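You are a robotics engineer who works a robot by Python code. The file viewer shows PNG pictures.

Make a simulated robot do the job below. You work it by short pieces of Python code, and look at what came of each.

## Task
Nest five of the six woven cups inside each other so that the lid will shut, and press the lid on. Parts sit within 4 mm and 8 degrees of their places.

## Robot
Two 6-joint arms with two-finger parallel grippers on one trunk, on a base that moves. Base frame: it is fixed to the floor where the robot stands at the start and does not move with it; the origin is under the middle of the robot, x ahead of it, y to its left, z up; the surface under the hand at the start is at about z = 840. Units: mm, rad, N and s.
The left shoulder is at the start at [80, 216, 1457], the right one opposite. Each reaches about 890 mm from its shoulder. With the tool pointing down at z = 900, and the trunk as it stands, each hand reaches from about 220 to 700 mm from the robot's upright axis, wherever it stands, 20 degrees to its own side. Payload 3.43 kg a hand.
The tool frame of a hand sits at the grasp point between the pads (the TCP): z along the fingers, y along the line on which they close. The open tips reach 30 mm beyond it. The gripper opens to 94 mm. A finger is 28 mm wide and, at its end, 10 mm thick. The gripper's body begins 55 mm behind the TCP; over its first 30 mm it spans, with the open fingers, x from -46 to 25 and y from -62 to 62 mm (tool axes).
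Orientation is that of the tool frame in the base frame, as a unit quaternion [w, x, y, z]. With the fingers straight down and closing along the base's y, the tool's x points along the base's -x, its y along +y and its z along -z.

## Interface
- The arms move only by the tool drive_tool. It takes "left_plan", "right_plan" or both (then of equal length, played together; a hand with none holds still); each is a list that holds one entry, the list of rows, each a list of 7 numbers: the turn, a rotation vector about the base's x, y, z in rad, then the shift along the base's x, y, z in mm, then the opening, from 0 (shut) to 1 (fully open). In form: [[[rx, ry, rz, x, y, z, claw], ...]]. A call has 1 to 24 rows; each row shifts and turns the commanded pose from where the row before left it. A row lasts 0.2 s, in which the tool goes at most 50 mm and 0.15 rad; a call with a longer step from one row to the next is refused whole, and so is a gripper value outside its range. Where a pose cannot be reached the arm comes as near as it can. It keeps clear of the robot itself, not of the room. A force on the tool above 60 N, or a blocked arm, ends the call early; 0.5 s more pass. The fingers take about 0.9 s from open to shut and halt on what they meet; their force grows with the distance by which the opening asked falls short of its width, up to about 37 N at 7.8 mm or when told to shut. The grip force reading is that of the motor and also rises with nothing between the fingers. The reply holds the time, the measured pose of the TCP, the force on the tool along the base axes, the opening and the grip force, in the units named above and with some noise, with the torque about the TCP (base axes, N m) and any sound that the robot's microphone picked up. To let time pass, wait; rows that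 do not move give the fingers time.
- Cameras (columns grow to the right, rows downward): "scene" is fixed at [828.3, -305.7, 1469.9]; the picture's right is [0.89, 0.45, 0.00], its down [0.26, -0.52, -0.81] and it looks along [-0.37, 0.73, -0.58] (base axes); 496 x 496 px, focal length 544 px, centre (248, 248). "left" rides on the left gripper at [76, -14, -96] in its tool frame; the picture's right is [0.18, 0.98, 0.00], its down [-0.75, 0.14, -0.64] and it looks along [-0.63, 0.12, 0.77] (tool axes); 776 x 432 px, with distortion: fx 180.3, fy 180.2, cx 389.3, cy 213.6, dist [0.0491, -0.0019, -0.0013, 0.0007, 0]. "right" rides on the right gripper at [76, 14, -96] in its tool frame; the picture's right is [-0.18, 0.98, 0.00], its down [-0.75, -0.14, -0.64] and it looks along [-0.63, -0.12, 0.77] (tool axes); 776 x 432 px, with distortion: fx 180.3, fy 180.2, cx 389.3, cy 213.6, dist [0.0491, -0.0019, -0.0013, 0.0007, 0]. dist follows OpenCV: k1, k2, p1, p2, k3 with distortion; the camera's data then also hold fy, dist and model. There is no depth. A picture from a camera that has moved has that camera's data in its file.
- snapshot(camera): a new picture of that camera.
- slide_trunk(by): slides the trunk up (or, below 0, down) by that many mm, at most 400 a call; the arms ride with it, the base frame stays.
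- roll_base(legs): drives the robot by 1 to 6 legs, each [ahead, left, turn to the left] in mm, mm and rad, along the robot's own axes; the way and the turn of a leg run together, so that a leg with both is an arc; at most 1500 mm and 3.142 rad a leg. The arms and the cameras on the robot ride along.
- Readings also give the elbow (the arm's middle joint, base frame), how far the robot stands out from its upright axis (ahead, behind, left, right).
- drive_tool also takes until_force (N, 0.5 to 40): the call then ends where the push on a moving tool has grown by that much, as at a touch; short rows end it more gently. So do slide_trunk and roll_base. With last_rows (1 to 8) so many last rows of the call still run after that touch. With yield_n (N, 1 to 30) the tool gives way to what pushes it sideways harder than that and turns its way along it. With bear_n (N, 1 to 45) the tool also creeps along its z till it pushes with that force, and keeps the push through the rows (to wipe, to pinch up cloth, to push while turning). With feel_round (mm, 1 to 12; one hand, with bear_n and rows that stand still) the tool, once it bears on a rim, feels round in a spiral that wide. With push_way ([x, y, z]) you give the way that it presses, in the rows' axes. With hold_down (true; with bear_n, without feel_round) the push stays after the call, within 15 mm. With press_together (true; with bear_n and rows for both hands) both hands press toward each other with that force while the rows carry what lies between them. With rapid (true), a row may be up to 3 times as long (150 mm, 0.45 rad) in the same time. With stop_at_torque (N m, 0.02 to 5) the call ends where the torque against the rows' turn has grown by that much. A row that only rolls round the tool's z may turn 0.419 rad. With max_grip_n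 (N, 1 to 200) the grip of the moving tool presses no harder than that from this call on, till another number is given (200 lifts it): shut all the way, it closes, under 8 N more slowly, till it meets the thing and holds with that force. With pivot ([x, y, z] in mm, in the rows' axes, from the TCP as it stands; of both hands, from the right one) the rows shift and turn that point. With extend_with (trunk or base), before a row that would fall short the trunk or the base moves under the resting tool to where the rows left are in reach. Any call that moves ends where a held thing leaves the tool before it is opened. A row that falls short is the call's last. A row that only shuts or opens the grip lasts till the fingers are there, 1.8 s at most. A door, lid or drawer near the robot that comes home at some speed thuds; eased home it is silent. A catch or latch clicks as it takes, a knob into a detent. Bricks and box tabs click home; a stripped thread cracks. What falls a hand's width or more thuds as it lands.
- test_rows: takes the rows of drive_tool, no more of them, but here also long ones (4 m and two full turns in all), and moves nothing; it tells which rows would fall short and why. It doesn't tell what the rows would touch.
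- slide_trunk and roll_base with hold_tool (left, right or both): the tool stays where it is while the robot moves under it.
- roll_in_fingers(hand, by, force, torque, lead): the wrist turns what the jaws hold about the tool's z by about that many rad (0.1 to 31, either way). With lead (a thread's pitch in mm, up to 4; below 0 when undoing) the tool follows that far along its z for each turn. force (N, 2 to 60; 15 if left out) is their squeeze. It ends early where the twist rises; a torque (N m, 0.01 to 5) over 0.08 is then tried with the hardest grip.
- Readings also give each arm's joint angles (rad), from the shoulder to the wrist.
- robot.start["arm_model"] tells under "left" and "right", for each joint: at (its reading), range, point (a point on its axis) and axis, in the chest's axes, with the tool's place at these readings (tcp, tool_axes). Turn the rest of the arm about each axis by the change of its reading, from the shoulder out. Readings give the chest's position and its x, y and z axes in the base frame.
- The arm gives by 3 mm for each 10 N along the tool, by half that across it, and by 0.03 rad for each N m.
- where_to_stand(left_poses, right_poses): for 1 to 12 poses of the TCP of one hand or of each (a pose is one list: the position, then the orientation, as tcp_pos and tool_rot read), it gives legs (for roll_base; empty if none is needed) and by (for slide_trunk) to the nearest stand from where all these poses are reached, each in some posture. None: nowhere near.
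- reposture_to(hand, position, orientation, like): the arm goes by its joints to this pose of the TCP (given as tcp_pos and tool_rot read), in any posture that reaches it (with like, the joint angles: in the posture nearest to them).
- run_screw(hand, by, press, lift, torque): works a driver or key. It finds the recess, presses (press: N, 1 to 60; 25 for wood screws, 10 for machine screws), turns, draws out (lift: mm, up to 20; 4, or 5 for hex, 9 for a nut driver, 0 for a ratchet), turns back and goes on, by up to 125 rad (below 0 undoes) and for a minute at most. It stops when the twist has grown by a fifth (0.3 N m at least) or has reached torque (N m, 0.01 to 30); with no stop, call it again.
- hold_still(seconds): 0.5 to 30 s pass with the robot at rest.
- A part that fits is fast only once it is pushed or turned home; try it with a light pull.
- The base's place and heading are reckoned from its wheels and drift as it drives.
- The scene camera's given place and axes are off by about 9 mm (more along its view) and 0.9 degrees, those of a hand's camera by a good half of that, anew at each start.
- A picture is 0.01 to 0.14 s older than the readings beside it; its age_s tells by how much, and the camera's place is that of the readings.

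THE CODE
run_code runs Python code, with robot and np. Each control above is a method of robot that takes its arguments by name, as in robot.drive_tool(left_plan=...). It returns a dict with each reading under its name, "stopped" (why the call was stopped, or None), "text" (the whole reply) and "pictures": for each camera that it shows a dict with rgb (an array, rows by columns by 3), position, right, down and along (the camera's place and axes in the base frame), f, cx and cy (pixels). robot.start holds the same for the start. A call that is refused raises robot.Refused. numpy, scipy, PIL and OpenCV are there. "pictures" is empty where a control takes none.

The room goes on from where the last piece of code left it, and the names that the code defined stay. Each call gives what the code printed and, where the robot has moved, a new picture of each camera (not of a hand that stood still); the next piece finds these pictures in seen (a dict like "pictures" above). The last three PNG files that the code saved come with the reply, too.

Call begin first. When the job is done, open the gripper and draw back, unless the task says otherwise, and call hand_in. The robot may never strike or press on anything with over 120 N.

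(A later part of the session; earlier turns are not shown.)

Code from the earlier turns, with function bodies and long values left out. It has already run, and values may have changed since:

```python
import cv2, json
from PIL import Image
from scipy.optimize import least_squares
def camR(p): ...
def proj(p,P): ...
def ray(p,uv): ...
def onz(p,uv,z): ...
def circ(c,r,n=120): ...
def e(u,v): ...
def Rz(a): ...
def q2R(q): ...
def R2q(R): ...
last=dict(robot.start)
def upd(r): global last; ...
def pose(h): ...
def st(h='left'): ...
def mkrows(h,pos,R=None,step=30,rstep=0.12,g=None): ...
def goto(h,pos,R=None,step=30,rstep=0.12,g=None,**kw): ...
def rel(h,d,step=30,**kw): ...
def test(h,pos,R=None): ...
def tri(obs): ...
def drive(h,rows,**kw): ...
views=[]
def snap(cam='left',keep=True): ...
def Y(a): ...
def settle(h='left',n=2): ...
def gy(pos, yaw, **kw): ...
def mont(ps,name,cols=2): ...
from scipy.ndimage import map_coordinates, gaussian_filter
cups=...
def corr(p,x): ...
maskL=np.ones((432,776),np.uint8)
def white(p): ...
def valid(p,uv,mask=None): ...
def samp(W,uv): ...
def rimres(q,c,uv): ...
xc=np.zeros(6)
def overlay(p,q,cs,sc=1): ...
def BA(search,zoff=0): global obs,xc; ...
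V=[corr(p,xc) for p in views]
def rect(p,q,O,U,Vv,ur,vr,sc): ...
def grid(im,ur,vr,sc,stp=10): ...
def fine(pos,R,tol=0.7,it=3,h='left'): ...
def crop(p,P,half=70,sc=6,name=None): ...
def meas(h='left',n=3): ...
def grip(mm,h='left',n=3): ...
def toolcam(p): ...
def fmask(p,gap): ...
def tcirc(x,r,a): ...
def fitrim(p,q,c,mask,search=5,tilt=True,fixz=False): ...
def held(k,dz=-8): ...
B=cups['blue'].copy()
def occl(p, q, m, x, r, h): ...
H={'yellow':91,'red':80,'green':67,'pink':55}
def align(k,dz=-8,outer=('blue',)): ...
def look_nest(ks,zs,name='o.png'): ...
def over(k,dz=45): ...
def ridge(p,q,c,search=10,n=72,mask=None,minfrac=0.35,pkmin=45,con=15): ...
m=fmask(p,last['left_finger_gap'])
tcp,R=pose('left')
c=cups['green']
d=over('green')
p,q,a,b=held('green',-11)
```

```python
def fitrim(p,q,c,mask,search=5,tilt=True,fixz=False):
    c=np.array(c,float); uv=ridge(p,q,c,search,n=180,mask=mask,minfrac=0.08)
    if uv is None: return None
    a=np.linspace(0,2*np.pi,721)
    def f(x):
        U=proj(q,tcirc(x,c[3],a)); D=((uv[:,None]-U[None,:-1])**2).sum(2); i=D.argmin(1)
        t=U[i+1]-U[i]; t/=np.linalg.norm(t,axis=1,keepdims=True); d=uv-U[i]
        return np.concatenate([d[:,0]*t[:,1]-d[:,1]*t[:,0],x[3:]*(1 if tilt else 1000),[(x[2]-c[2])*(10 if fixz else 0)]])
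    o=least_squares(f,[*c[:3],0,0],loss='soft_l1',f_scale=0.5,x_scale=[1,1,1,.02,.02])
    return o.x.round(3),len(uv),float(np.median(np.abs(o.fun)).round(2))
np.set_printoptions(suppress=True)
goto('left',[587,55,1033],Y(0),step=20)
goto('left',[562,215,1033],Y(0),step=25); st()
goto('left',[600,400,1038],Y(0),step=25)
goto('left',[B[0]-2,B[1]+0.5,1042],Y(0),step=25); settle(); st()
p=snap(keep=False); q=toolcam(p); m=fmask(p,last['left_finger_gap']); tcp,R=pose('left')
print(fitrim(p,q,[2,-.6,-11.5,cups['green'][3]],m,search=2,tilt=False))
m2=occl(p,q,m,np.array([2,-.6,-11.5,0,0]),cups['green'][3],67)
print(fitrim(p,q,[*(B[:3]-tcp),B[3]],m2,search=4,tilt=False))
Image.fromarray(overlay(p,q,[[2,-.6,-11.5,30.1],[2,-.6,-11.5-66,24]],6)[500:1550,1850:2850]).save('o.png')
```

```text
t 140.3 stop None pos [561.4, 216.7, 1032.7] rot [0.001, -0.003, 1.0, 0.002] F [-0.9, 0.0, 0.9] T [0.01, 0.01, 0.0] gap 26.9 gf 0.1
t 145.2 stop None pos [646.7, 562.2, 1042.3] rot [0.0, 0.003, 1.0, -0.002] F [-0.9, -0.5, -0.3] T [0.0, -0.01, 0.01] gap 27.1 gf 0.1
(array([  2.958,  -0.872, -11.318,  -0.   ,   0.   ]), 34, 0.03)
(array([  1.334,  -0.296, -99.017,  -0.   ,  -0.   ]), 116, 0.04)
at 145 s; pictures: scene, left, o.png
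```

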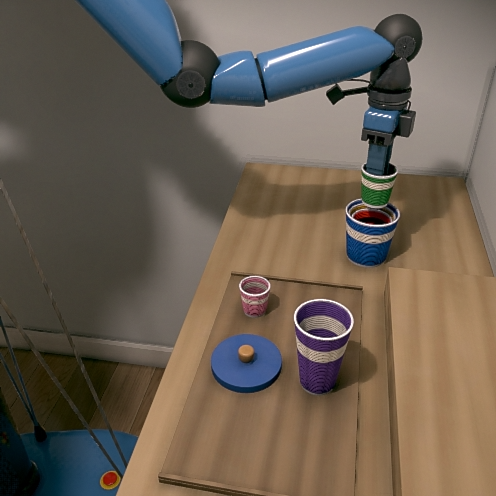

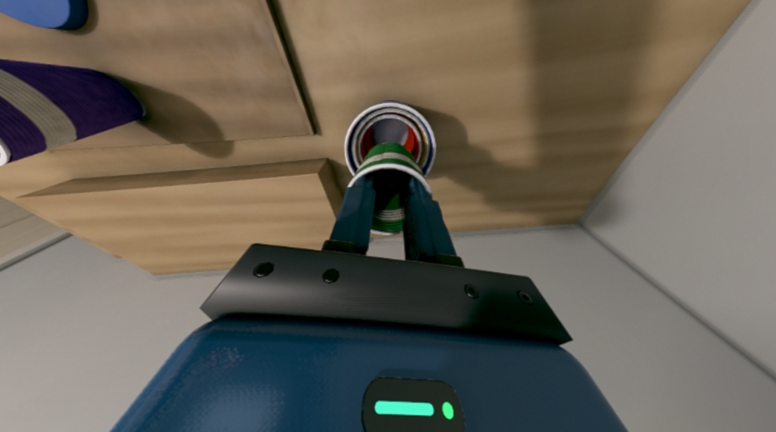

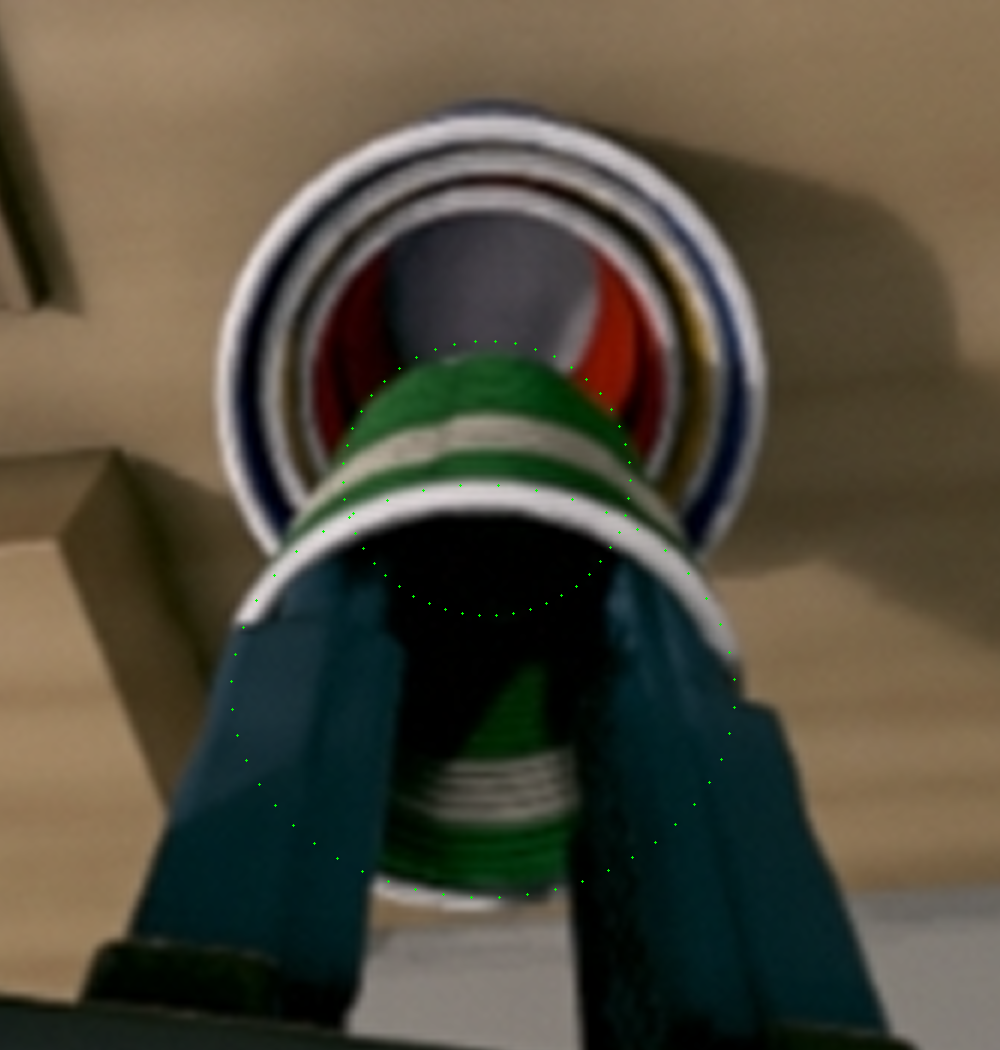

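```python
def bluerel(hx,k):
    p=snap(keep=False); q=toolcam(p); m=fmask(p,last['left_finger_gap']); tcp,R=pose('left')
    rel_=B[:3]-tcp; hv=max(0,min(H[k],hx[2]-rel_[2]))
    m2=occl(p,q,m,np.array([*hx,0,0]),cups[k][3],hv) if hv>0 else m
    f=fitrim(p,q,[*rel_,B[3]],m2,search=2,tilt=False); print('blue expected',rel_.round(1),'seen',f)
    _=crop(p,tcp-[0,0,10],half=90,sc=5,name='o.png')
    return f[0][:3]
hx=np.array([2.9,-0.8,-11.3])
rel('left',[-1.3,0.9,-40],step=10,until_force=4)
rel('left',[0,0,-37],step=7,until_force=4); settle(); st()
b=bluerel(hx,'green'); dd=np.clip(b[:2]+[0.4,0.4]-hx[:2],-2.5,2.5); print(dd)
rel('left',[dd[0],dd[1],-22],step=5,until_force=3); st()
if not last['stopped']:
    r=rel('left',[0,0,-20],step=1.5,until_force=2.5); st()
settle(n=3); st()
b=bluerel(hx,'green')
```

```text
t 149.6 stop None pos [646.5, 565.2, 967.1] rot [0.0, 0.003, 1.0, -0.002] F [-0.7, 0.2, -0.8] T [0.0, 0.0, -0.01] gap 27.2 gf 0.1
blue expected [  1.1  -2.4 -24.1] seen (array([  1.808,  -2.305, -22.088,  -0.   ,  -0.   ]), 115, 0.15)
[-0.692 -1.105]
t 151.0 stop None pos [645.6, 562.4, 944.5] rot [0.0, 0.003, 1.0, -0.002] F [-0.4, 0.1, -0.6] T [0.01, 0.02, -0.01] gap 27.2 gf 0.0
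STOPPED stopped in row 11 (left hand): the force on the tool changed by as much as was asked; the commanded pose now lies on the row's line, as far along as the tool got
t 153.6 stop stopped in row 11 (left hand): the force on the tool changed by as much as was asked; the commanded pose now lies on the row's line, as far along as the tool got pos [645.0, 563.7, 930.1] rot [0.0, 0.003, 1.0, -0.002] F [-1.0, 0.2, 1.6] T [-0.01, 0.0, 0.01] gap 27.3 gf 0.0
t 155.1 stop None pos [644.0, 562.2, 931.4] rot [0.0, 0.003, 1.0, -0.002] F [0.6, 0.4, 1.5] T [-0.07, 0.04, 0.01] gap 27.5 gf 0.0
blue expected [ 3.6  0.6 11.6] seen (array([ 3.415, -0.01 , 13.094, -0.   , -0.   ]), 98, 0.11)
at 155 s; pictures: scene, left, o.png
```

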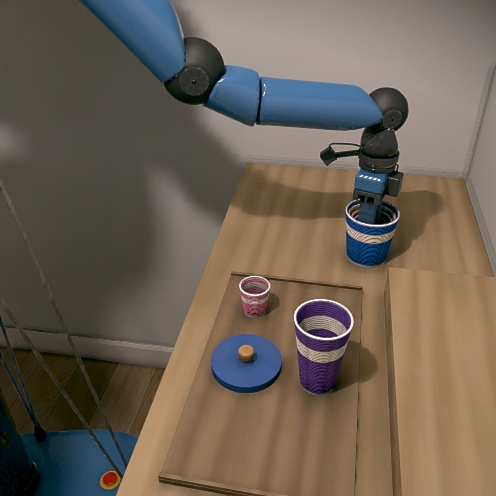

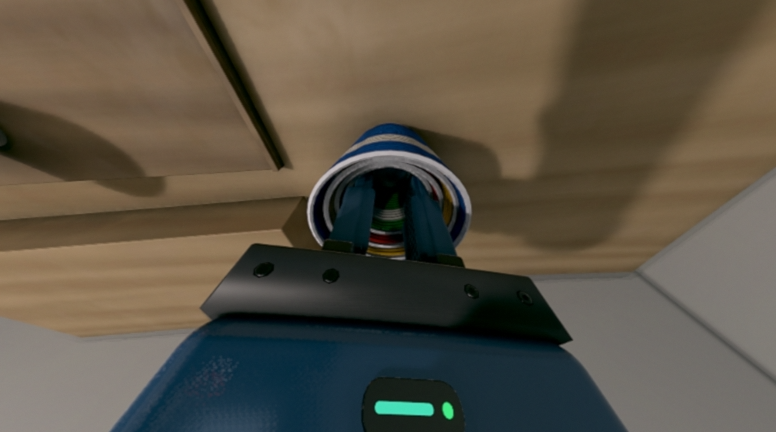

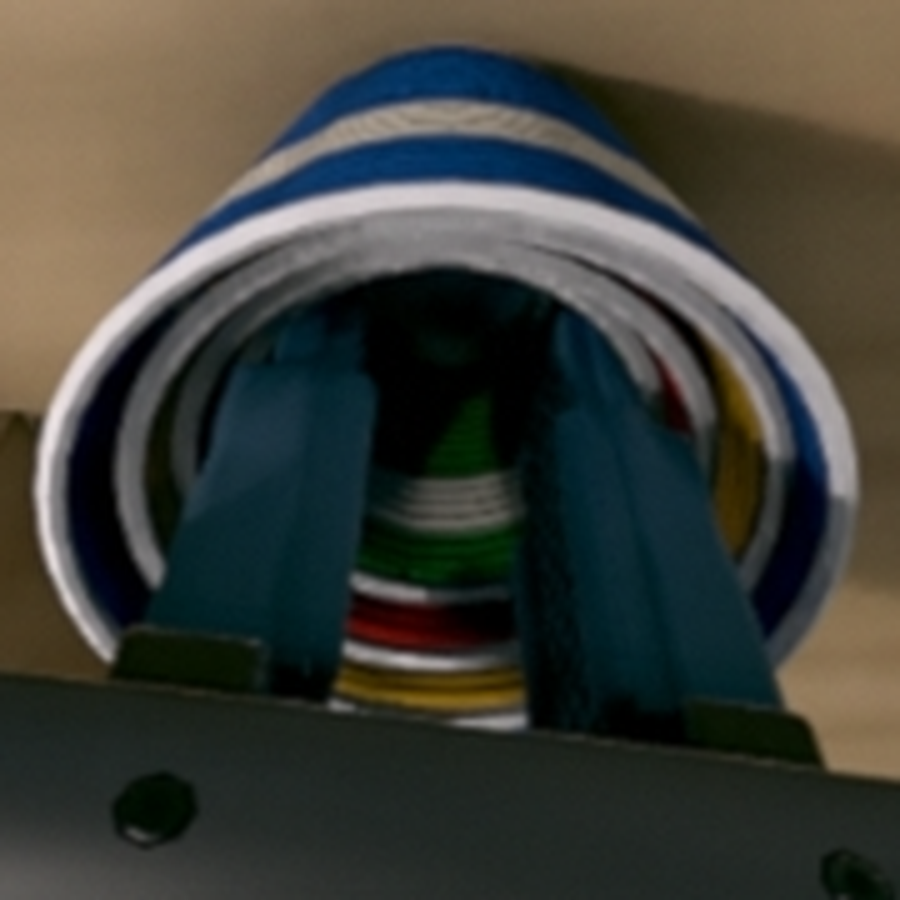

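```python
grip(12); st()
rel('left',[0,0,56],step=10); rel('left',[22,0,12],step=20); settle(); st()
out=look_nest(['blue','yellow','red','green'],[943,934.5,926,917.5])
c=cups['pink']
rel('left',[0,0,10],step=25)
goto('left',[c[0],c[1],1005],Y(0),step=40,g=1/94)
goto('left',[c[0]-2,c[1],950],Y(0),step=15); settle(); st()
d=over('pink')
```

```text
t 156.6 stop None pos [646.3, 562.3, 931.7] rot [-0.001, 0.003, 1.0, -0.002] F [-0.3, -0.9, 0.5] T [0.01, 0.02, -0.01] gap 12.3 gf 0.0
t 159.7 stop None pos [666.9, 561.7, 997.8] rot [-0.001, 0.003, 1.0, -0.002] F [-0.2, -0.3, 0.3] T [-0.02, 0.03, 0.04] gap 12.3 gf 0.0
blue (array([648.218, 562.375, 942.789,  -0.   ,   0.   ]), 127, 0.07)
yellow (array([648.219, 563.43 , 933.279,  -0.   ,  -0.   ]), 141, 0.1)
red (array([647.932, 562.615, 925.245,  -0.   ,  -0.   ]), 143, 0.16)
green (array([647.369, 562.423, 915.701,  -0.   ,   0.   ]), 167, 0.21)
t 164.1 stop None pos [525.4, 315.7, 947.7] rot [-0.003, -0.001, 1.0, -0.001] F [0.3, -1.0, 0.4] T [-0.02, 0.0, -0.05] gap 0.0 gf 25.5
pink expected [ -0.1  -1.2 -43.1] seen (array([  0.935,   0.228, -42.842,  -0.   ,  -0.   ]), 114, 0.08)
at 164 s; pictures: scene, left, o.png
```

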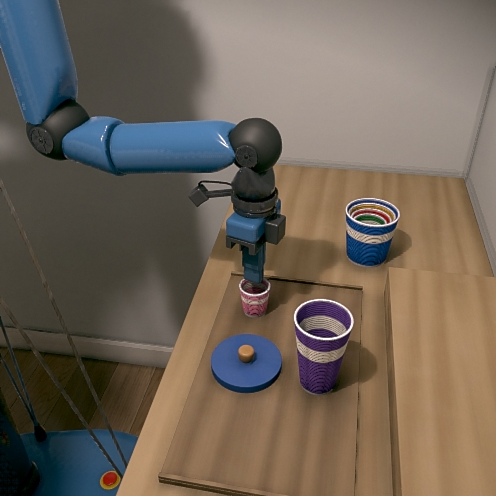

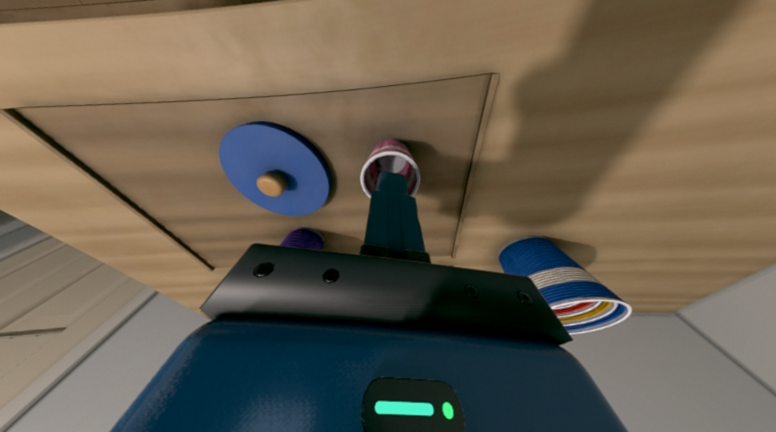

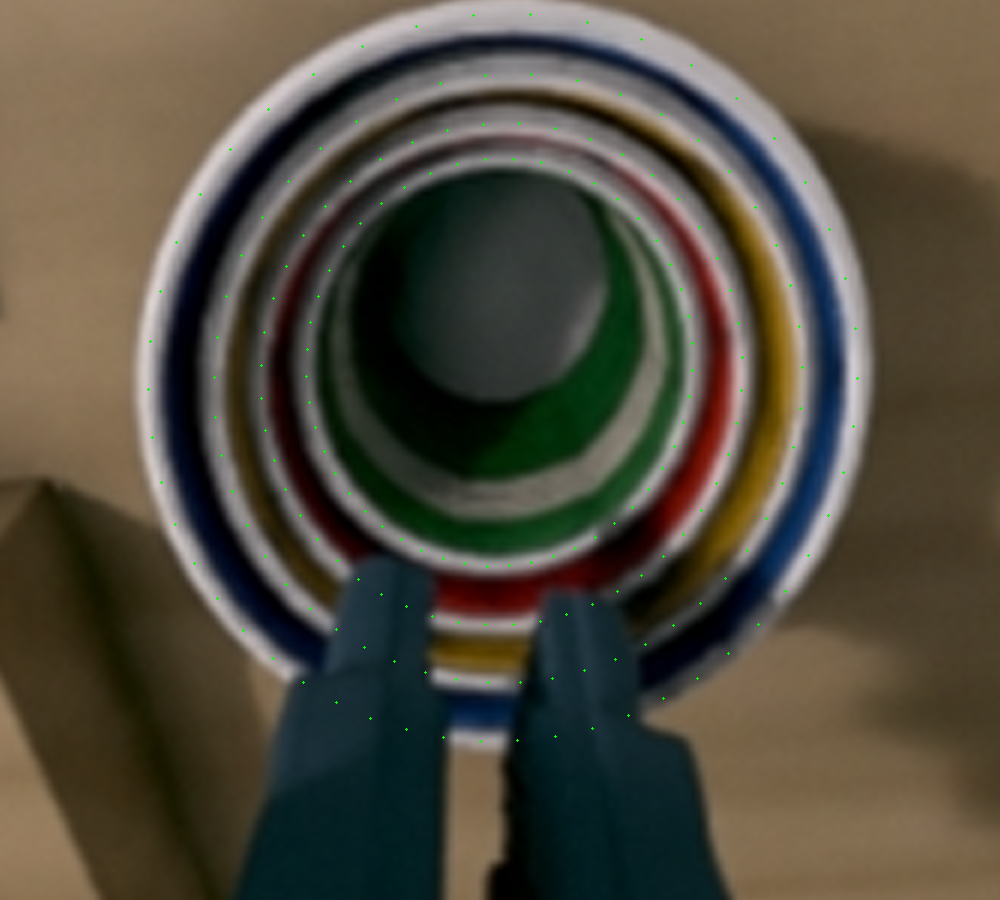

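```python
rel('left',[d[0]-2.0,d[1]+0.6,d[2]+12],step=8,until_force=4); settle(); st()
for g in [5,9,12.5,16]:
    grip(g); st()
rel('left',[0,0,15],step=5); settle(); st()
p=snap(keep=False); q=toolcam(p); m=fmask(p,last['left_finger_gap']); tcp,R=pose('left')
print(fitrim(p,q,[2.5,-.6,-12,cups['pink'][3]],m,search=2,tilt=False))
Image.fromarray(overlay(p,q,[[2.5,-.6,-12,24.3],[2.5,-.6,-12-54,19]],6)[600:1550,1850:2850]).save('o.png')
```

```text
t 166.3 stop None pos [523.6, 314.3, 915.0] rot [-0.003, -0.001, 1.0, -0.001] F [0.7, 0.3, -0.2] T [-0.06, -0.01, -0.02] gap 0.0 gf 25.4
t 167.5 stop None pos [523.8, 314.3, 914.7] rot [-0.003, -0.001, 1.0, -0.001] F [-0.4, 0.3, 0.0] T [0.01, -0.02, 0.01] gap 3.9 gf 0.0
t 169.9 stop None pos [523.8, 315.6, 915.2] rot [-0.003, -0.001, 1.0, -0.001] F [-0.7, 0.0, -0.4] T [0.02, 0.01, -0.04] gap 8.7 gf 0.2
t 170.7 stop None pos [523.6, 315.3, 915.4] rot [-0.003, -0.001, 1.0, -0.001] F [0.3, -0.1, 0.2] T [0.02, 0.02, -0.01] gap 11.3 gf 0.0
t 171.9 stop None pos [523.8, 315.2, 915.2] rot [-0.003, -0.001, 1.0, -0.001] F [0.0, 0.0, 0.6] T [0.01, 0.03, 0.02] gap 12.6 gf 0.0
t 173.5 stop None pos [525.4, 316.1, 931.8] rot [-0.003, -0.001, 1.0, -0.001] F [-0.2, -0.3, 0.4] T [0.0, -0.04, 0.01] gap 12.5 gf 0.1
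None
at 174 s; pictures: scene, left, o.png
```

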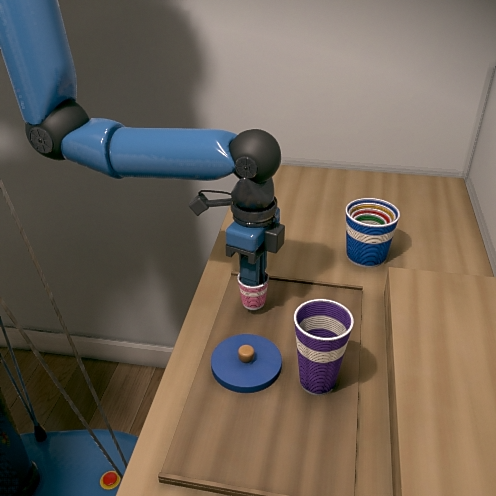

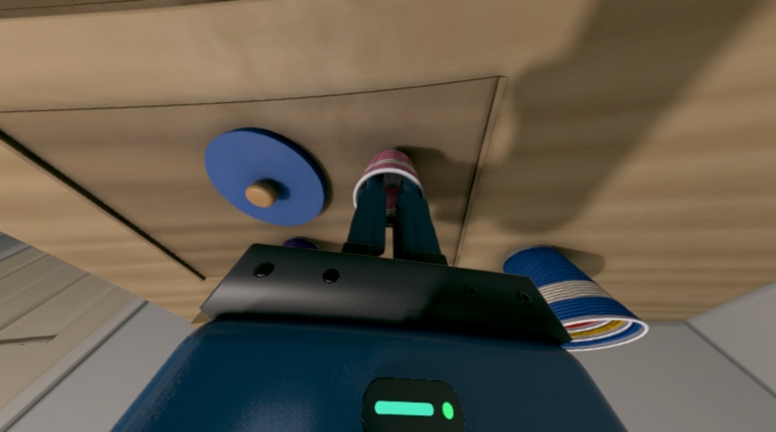

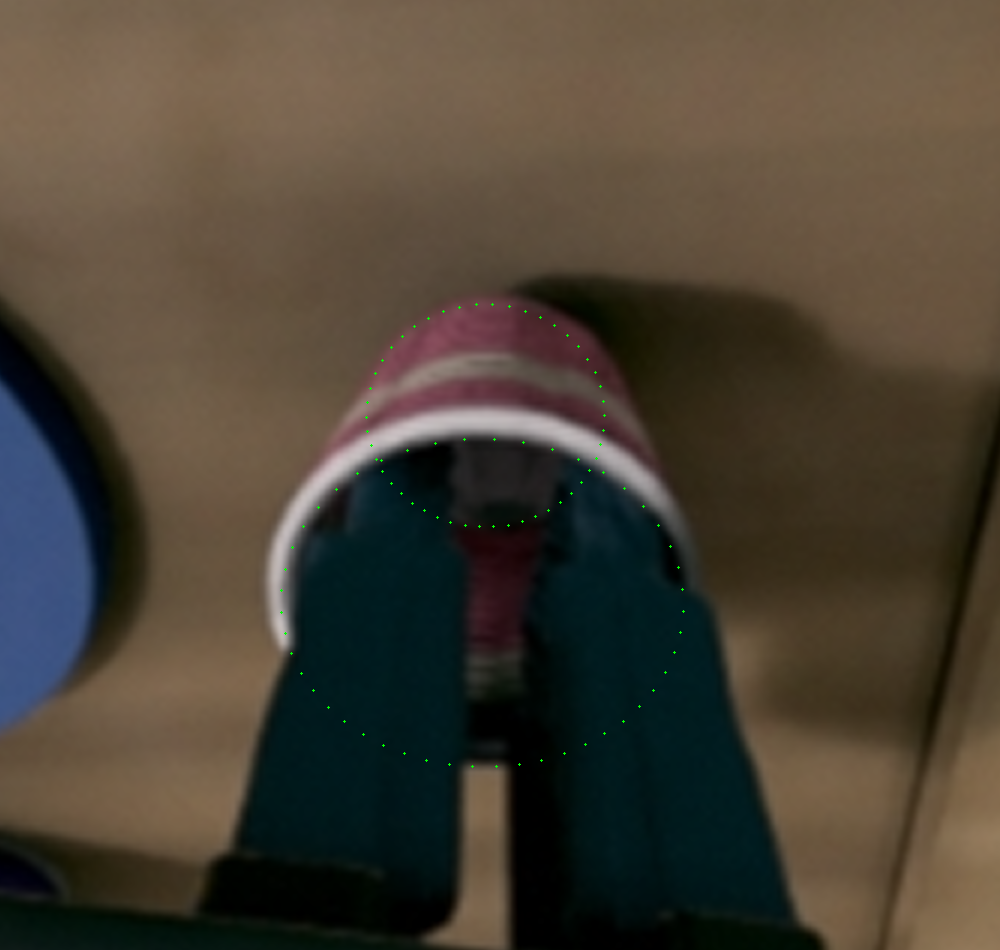

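```python
goto('left',[526,316,1025],Y(0),step=20)
goto('left',[B[0]-0.5,B[1]+0.5,1030],Y(0),step=25); settle(); st()
p=snap(keep=False); q=toolcam(p); m=cv2.dilate(fmask(p,last['left_finger_gap']),np.ones((5,5),np.uint8))
f=fitrim(p,q,[0.5,-.4,-11.5,cups['pink'][3]],m,search=2,tilt=False,fixz=True); print(f)
hx=f[0][:3] if f else np.array([0.5,-.4,-11.5])
Image.fromarray(overlay(p,q,[[*hx,24.3],[hx[0],hx[1],hx[2]-54,19]],6)[500:1550,1850:2850]).save('o2.png')
b=bluerel(hx,'pink'); dd=np.clip(b[:2]+[0,0.2]-hx[:2],-3,3); print(dd)
rel('left',[dd[0],dd[1],-40],step=10,until_force=4)
rel('left',[0,0,-35],step=7,until_force=4); settle(); st()
b=bluerel(hx,'pink'); dd=np.clip(b[:2]+[0,0.2]-hx[:2],-2.5,2.5); print(dd)
```

```text
t 178.4 stop None pos [647.3, 563.4, 1030.1] rot [0.0, 0.002, 1.0, -0.001] F [0.2, 0.8, 0.0] T [0.02, -0.01, -0.01] gap 12.8 gf 0.0
(array([  0.044,  -1.108, -11.493,  -0.   ,   0.   ]), 37, 0.19)
blue expected [  0.3  -0.6 -87.1] seen (array([  0.568,  -0.888, -85.631,  -0.   ,  -0.   ]), 121, 0.06)
[0.524 0.42 ]
t 182.6 stop None pos [647.5, 564.5, 955.4] rot [0.0, 0.002, 1.0, -0.001] F [-0.6, -0.1, -0.4] T [-0.03, -0.01, -0.04] gap 12.9 gf 0.1
blue expected [  0.1  -1.7 -12.4] seen (array([  0.19 ,  -2.297, -12.19 ,  -0.   ,  -0.   ]), 112, 0.13)
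[ 0.146 -0.989]
at 183 s; pictures: scene, left, o2.png, o.png
```

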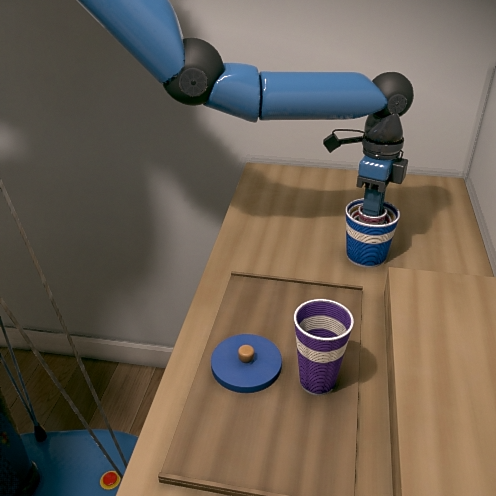

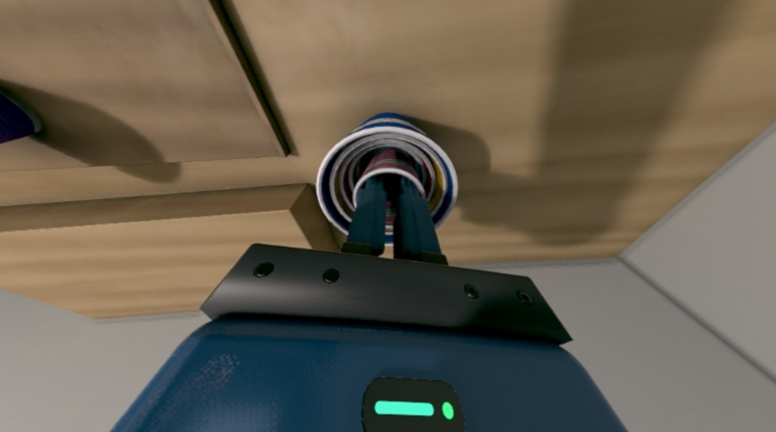

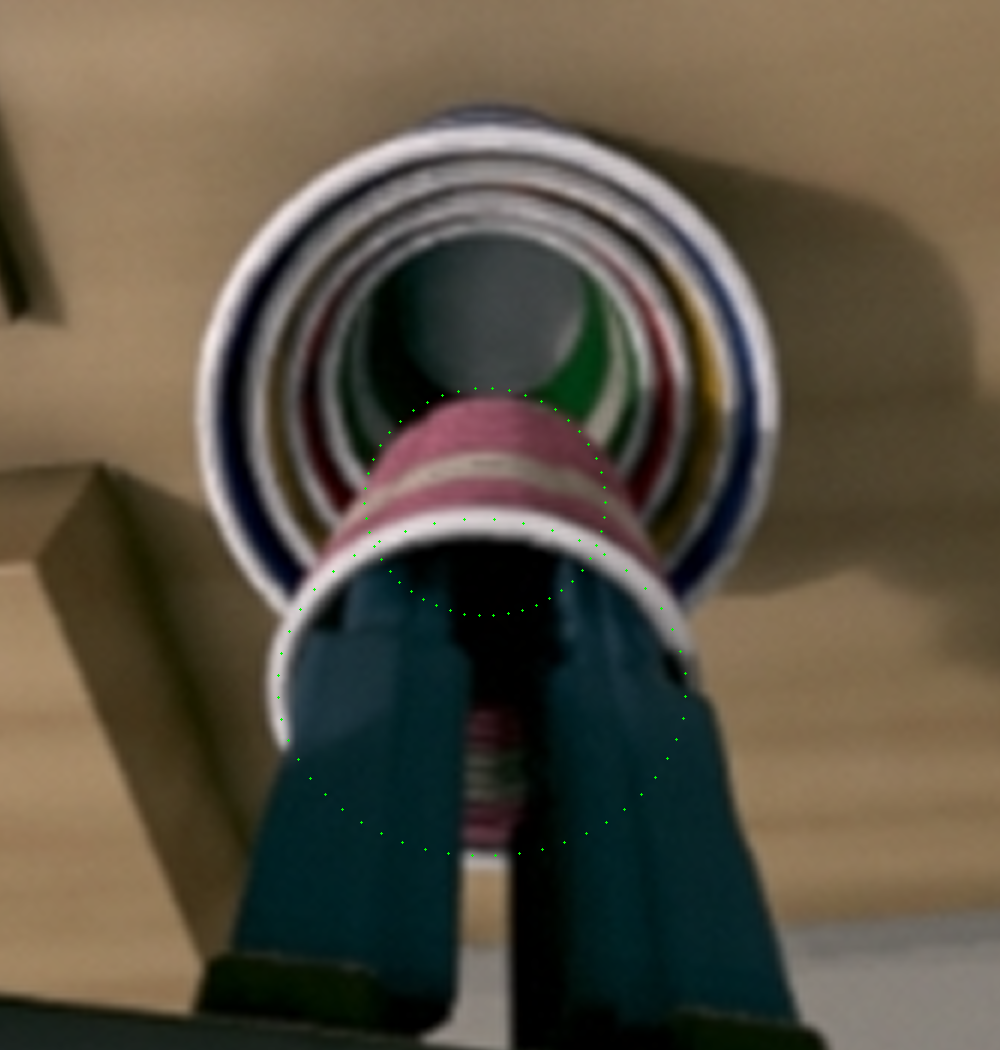

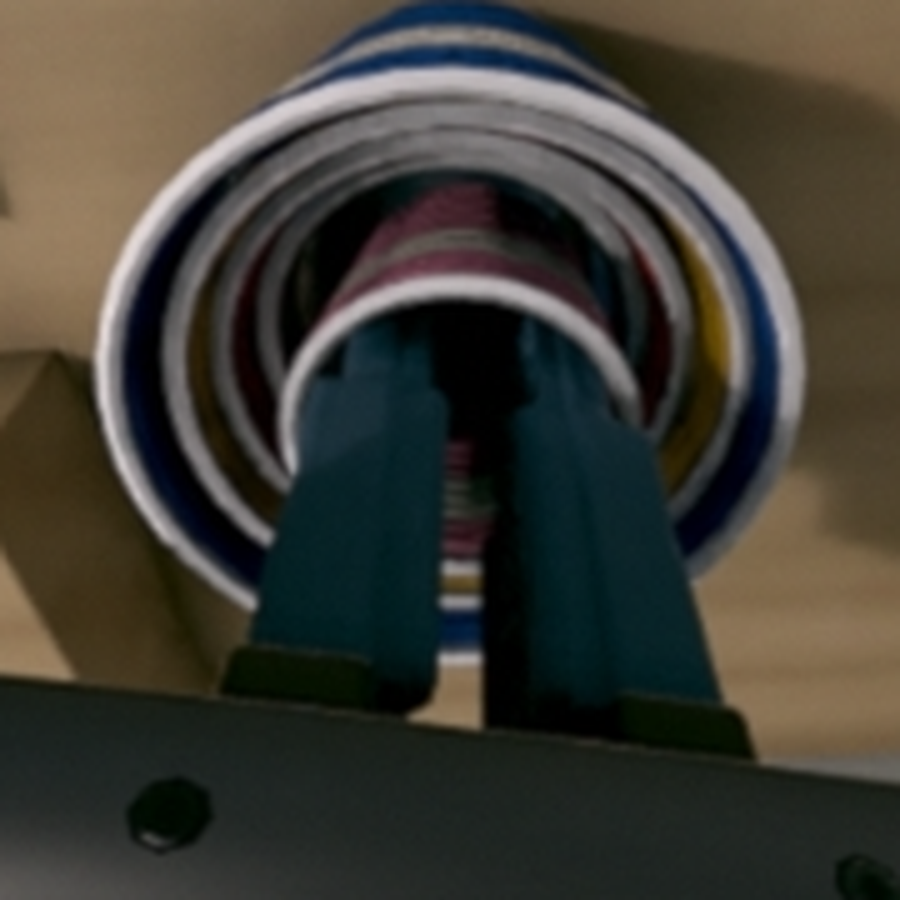

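```python
rel('left',[-0.3,-1.2,-22],step=5,until_force=3); st()
if not last['stopped']:
    r=rel('left',[0,0,-20],step=1.5,until_force=2.5); st()
settle(n=3); st()
b=bluerel(hx,'pink')
```

```text
t 184.0 stop None pos [647.8, 563.1, 933.9] rot [0.0, 0.002, 1.0, -0.001] F [-0.3, 0.4, -0.3] T [-0.01, 0.0, 0.0] gap 13.0 gf 0.2
STOPPED stopped in row 10 (left hand): the force on the tool changed by as much as was asked; the commanded pose now lies on the row's line, as far along as the tool got
t 186.6 stop stopped in row 10 (left hand): the force on the tool changed by as much as was asked; the commanded pose now lies on the row's line, as far along as the tool got pos [646.5, 564.6, 923.3] rot [0.0, 0.002, 1.0, -0.001] F [0.4, -0.5, 1.3] T [-0.04, -0.01, 0.06] gap 13.0 gf 0.2
t 187.2 stop None pos [646.4, 564.5, 923.3] rot [0.0, 0.002, 1.0, -0.001] F [0.1, 0.7, 1.0] T [0.0, -0.03, 0.01] gap 13.0 gf 0.0
blue expected [ 1.2 -1.7 19.7] seen (array([ 0.178, -1.634, 21.994,  0.   , -0.   ]), 96, 0.2)
at 187 s; pictures: scene, left, o.png
```

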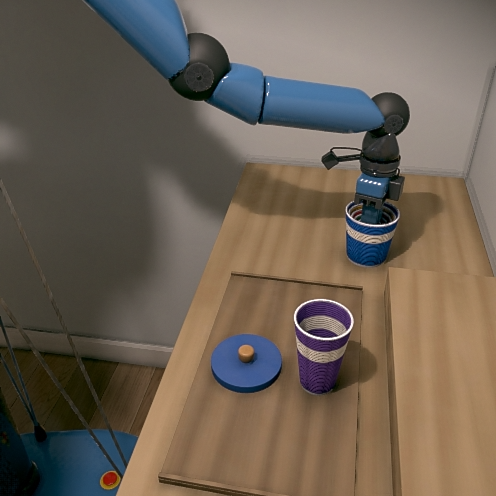

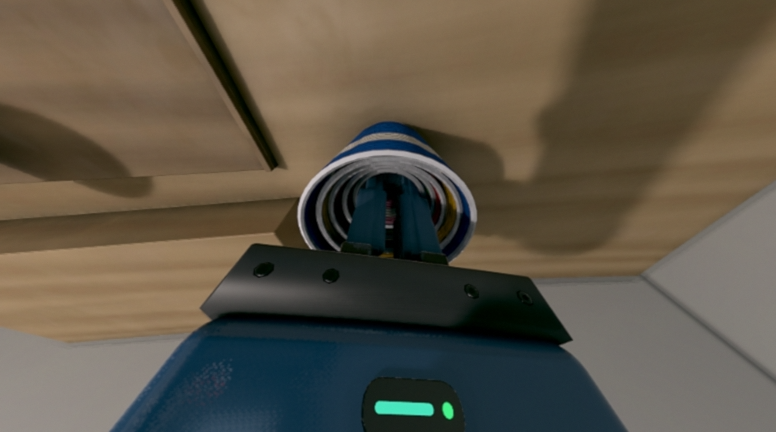

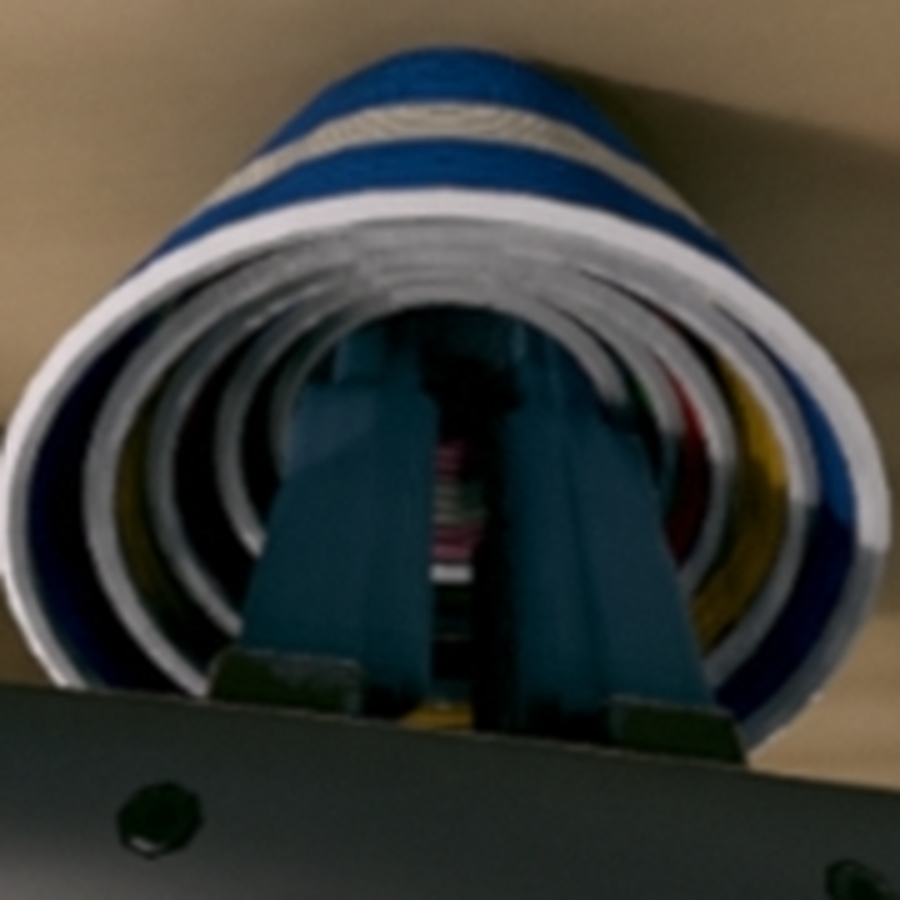

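```python
grip(0.5); st()
rel('left',[0,0,66],step=10); rel('left',[45,0,15],step=20); settle(); st()
out=look_nest(['blue','yellow','red','green','pink'],[943,934.5,926,917.5,909])
p=snap(keep=False); _=crop(p,B[:3],half=80,sc=6,name='o2.png')
```

```text
t 188.4 stop None pos [646.3, 562.5, 923.2] rot [0.0, 0.002, 1.0, -0.001] F [0.0, 0.2, 0.6] T [-0.02, -0.01, -0.02] gap 0.4 gf 28.8
t 191.6 stop None pos [692.3, 562.5, 1003.6] rot [0.0, 0.002, 1.0, -0.001] F [0.3, -0.9, 0.3] T [-0.02, 0.01, 0.0] gap 0.4 gf 28.7
blue (array([648.37 , 563.244, 943.71 ,  -0.   ,  -0.   ]), 154, 0.08)
yellow (array([648.466, 564.416, 934.05 ,  -0.   ,   0.   ]), 180, 0.11)
red (array([648.126, 563.568, 926.56 ,  -0.   ,  -0.   ]), 180, 0.16)
green (array([647.506, 564.291, 917.601,  -0.   ,  -0.   ]), 180, 0.11)
pink (array([647.459, 565.227, 909.311,  -0.   ,  -0.   ]), 180, 0.07)
at 192 s; pictures: scene, left, o.png, o2.png
```

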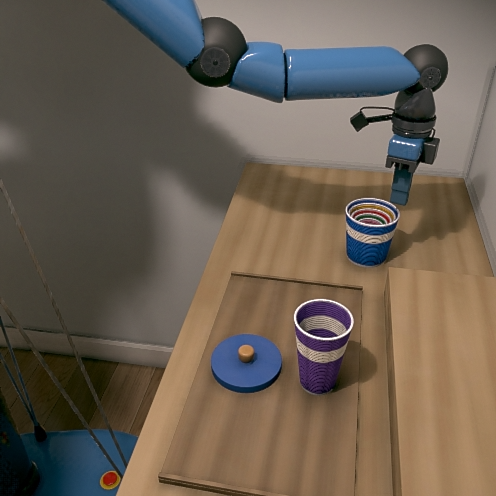

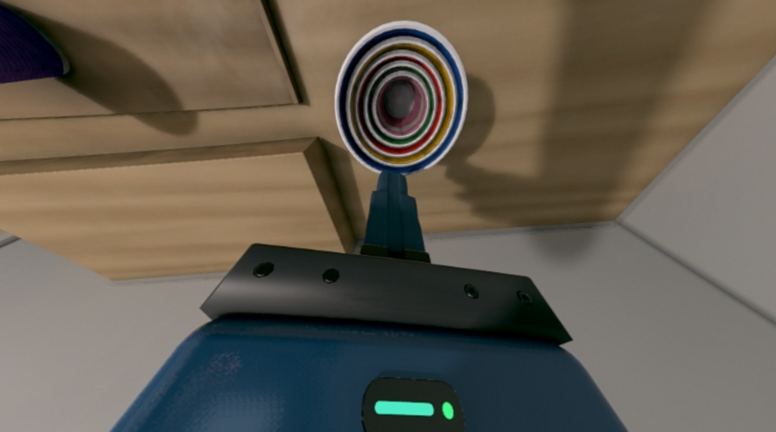

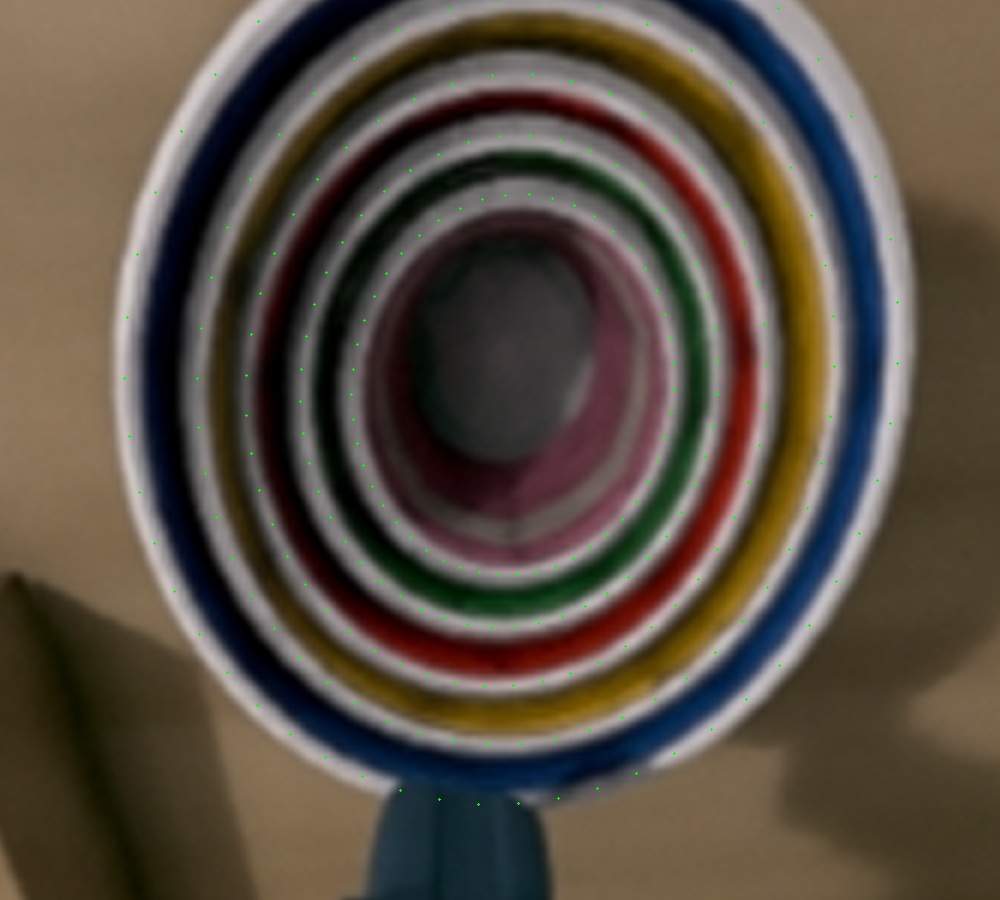

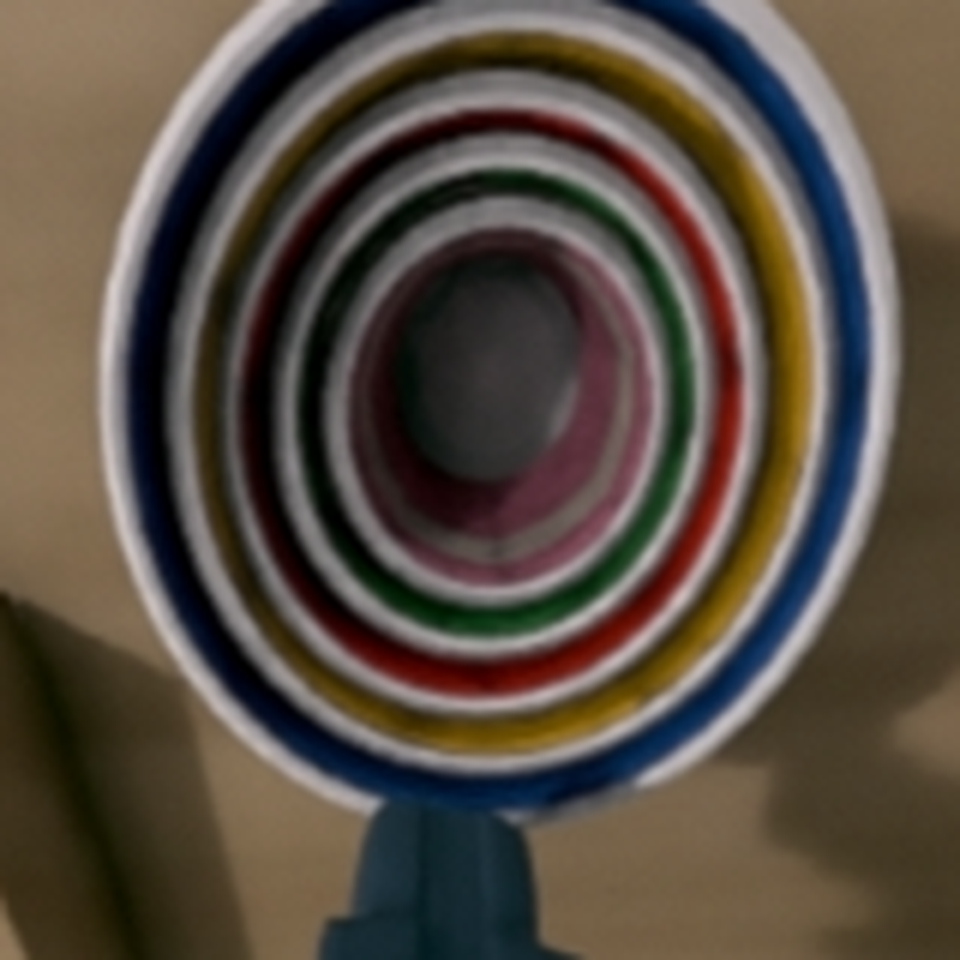

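```python
rel('left',[0,0,25],step=25,)
goto('left',[600,400,1030],Y(0),step=40,g=50/94)
goto('left',[568,199,1025],Y(0),step=40)
goto('left',[590,199,975],Y(0),step=15); settle(); st()
pa=snap(keep=False)
goto('left',[567.5,199.5,930],Y(0),step=10); settle(); st()
pb=snap(keep=False)
def blueness(p):
    a=p['rgb'].astype(float); return gaussian_filter(a[...,2]-a[...,0],0.5)
def lidedge(p,q,c,mask,w=5):
    W=blueness(p); n=180
    uv=proj(q,circ(c[:3],c[3],n)); ok=valid(p,uv,mask)
    u2=proj(q,circ(c[:3],c[3]+1,n)); t=np.roll(uv,-1,0)-np.roll(uv,1,0); nn=np.stack([t[:,1],-t[:,0]],1); nn/=np.linalg.norm(nn,axis=1,keepdims=True)
    nn*=np.sign(((u2-uv)*nn).sum(1))[:,None]
    s=np.arange(-w,w+.01,0.25); out=[]
    Wb=gaussian_filter(p['rgb'][...,2].astype(float),0.5)
    for i in np.where(ok)[0]:
        pr=samp(W,uv[i]+s[:,None]*nn[i]); pb_=samp(Wb,uv[i]+s[:,None]*nn[i])
        # the top face's edge: the steepest fall of the blue channel
        g=np.diff(pb_); k=g.argmin()
        if pr[0]<15 or g[k]>-1.5 or k<3 or k>len(g)-4: continue
        ww=np.clip(-g[k-3:k+4],0,None); out.append(uv[i]+nn[i]*((ww*(s[k-3:k+4]+.125)).sum()/ww.sum()))
    return np.array(out)
lid=np.array([568.3,199,863,53.])
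lv=[(views[i],V[i],maskL) for i in [0,5,7,8,9,10,11]]+[(pp,corr(pp,xc),fmask(pp,50)) for pp in (pa,pb)]
for it in range(2):
    ob=[(q,lidedge(p,q,lid,m)) for p,q,m in lv]; ob=[o for o in ob if len(o[1])>20]
    o=least_squares(lambda x:np.concatenate([rimres(q,x,uv) for q,uv in ob]),lid,loss='soft_l1',f_scale=0.5); lid=o.x
    print(lid.round(2),[len(u) for q,u in ob],np.median(np.abs(o.fun)))
Image.fromarray(overlay(pb,corr(pb,xc),[lid,[lid[0],lid[1],881,11.5]],6)[400:1500,1800:2900]).save('o.png')
```

```text
t 197.3 stop None pos [591.5, 197.2, 973.9] rot [0.001, 0.001, 1.0, -0.003] F [0.8, -0.4, -0.3] T [0.0, 0.02, -0.01] gap 50.5 gf 0.1
t 199.4 stop None pos [567.1, 200.9, 931.4] rot [-0.002, 0.002, 1.0, 0.0] F [-0.4, -1.0, 1.0] T [-0.02, -0.03, 0.02] gap 50.5 gf 0.0
[568.77 198.18 863.87  53.11] [176, 180, 108, 96, 171, 84, 125, 172, 131] 0.42804186003461125
[568.78 198.16 863.95  53.12] [172, 180, 108, 96, 171, 84, 125, 173, 130] 0.4047535660518191
at 199 s; pictures: scene, left, o.png
```

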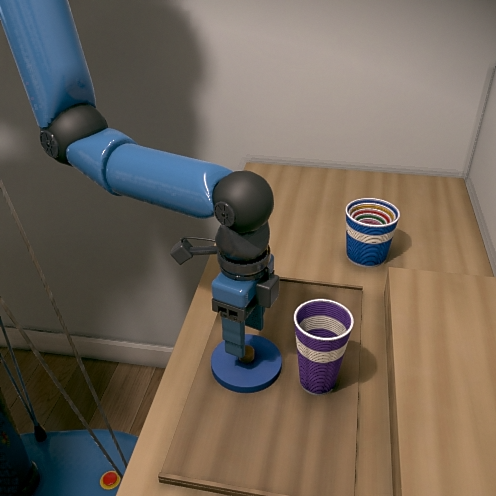

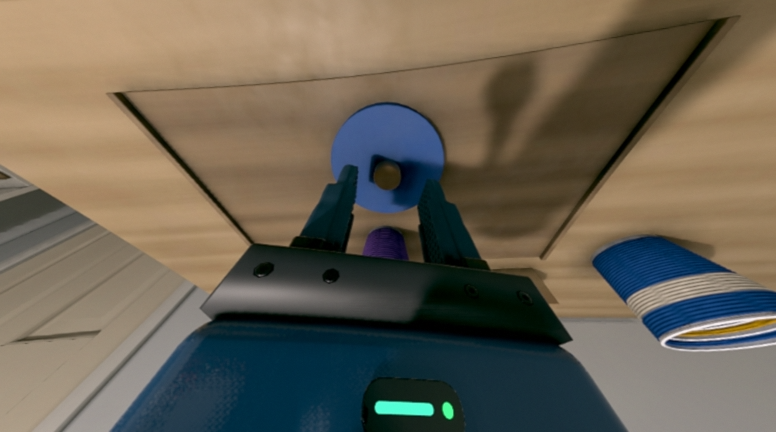

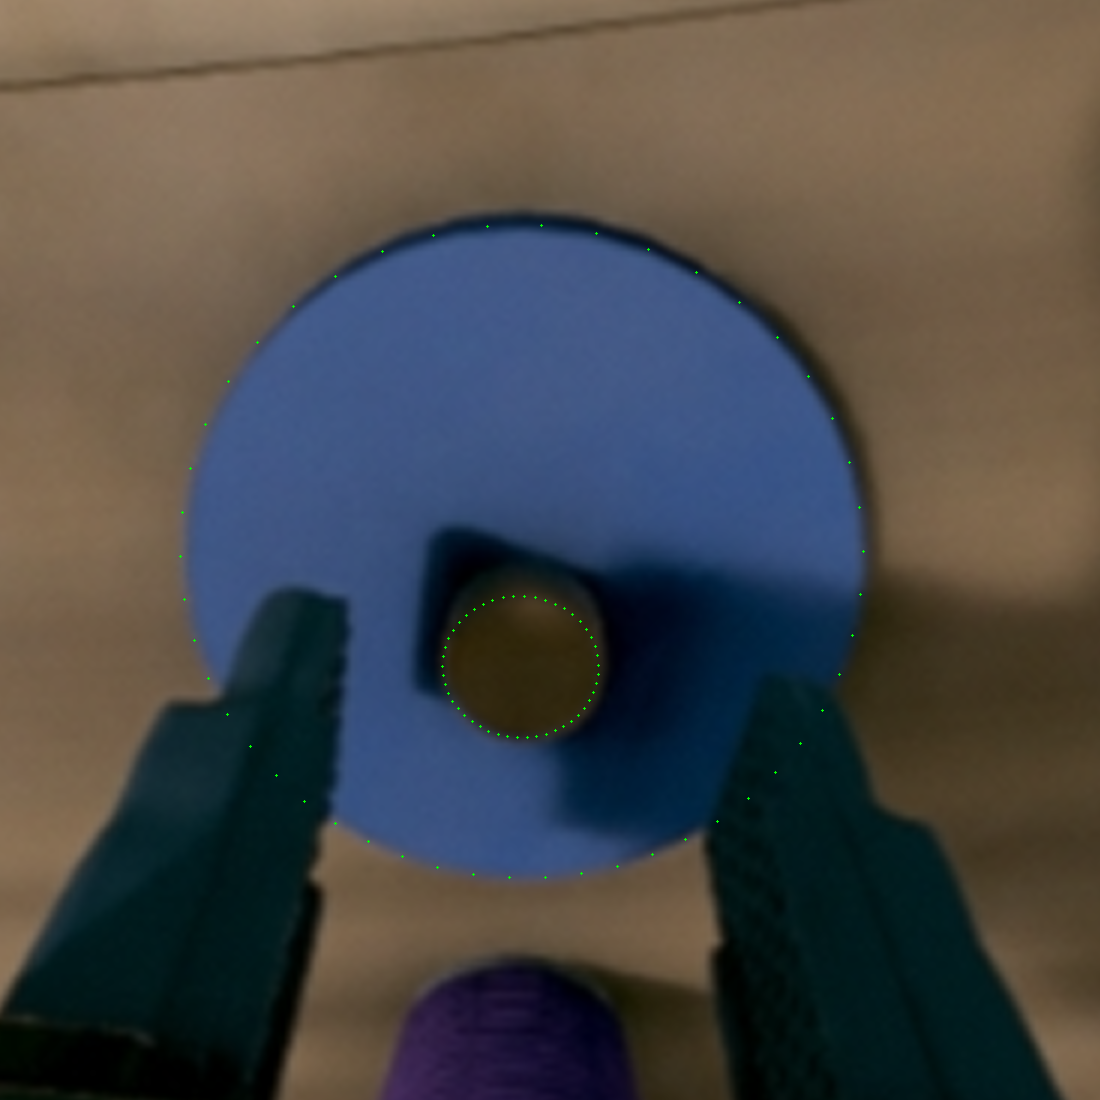

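```python
def lidrel(c0,fixr=53.1,w=5):
    p=snap(keep=False); q=toolcam(p); m=fmask(p,last['left_finger_gap'])
    c=np.array([*c0,fixr])
    for it in range(2):
        uv=lidedge(p,q,c,m,w)
        o=least_squares(lambda x:rimres(q,np.array([*x,fixr]),uv),c[:3],loss='soft_l1',f_scale=0.4); c[:3]=o.x
    a=np.linspace(0,2*np.pi,1441)
    def f(x):
        U=proj(q,tcirc(x,fixr,a)); D=((uv[:,None]-U[None,:-1])**2).sum(2); i=D.argmin(1)
        t=U[i+1]-U[i]; t/=np.linalg.norm(t,axis=1,keepdims=True); d=uv-U[i]
        return d[:,0]*t[:,1]-d[:,1]*t[:,0]
    o2=least_squares(f,[*c[:3],0.001,0.001],loss='soft_l1',f_scale=0.4,x_scale=[1,1,1,.02,.02])
    print('lid rel',c.round(2),len(uv),np.median(np.abs(o.fun)).round(2),'tilted',o2.x.round(3))
    Image.fromarray(overlay(p,q,[c],5)[400:1400,1400:2500]).save('o.png')
    return c[:3]
l=lidrel(lid[:3]-pose('left')[0])
grip(38)
rel('left',[l[0]-1.0,l[1]+0.6,l[2]+37],step=8,until_force=4); st()
rel('left',[0,0,-12],step=1,until_force=2.5); settle(n=3); st()
l=lidrel([1,-.6,-30])
```

```text
lid rel [  2.55  -2.36 -66.19  53.1 ] 132 0.32 tilted [  2.617  -2.215 -66.696  -0.017  -0.015]
t 202.4 stop None pos [568.3, 198.9, 904.0] rot [-0.002, 0.002, 1.0, 0.001] F [-0.8, 1.1, -0.4] T [0.01, -0.02, 0.01] gap 38.6 gf 0.0
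STOPPED stopped in row 11 (left hand): the force on the tool changed by as much as was asked; the commanded pose now lies on the row's line, as far along as the tool got
t 205.7 stop None pos [568.2, 198.9, 893.4] rot [-0.002, 0.002, 1.0, 0.0] F [-0.7, 0.3, 2.2] T [-0.02, 0.01, 0.0] gap 38.6 gf 0.1
lid rel [  0.97  -0.22 -28.95  53.1 ] 120 0.25 tilted [  1.032  -0.089 -29.317  -0.011  -0.013]
at 206 s; pictures: scene, left, o.png
```

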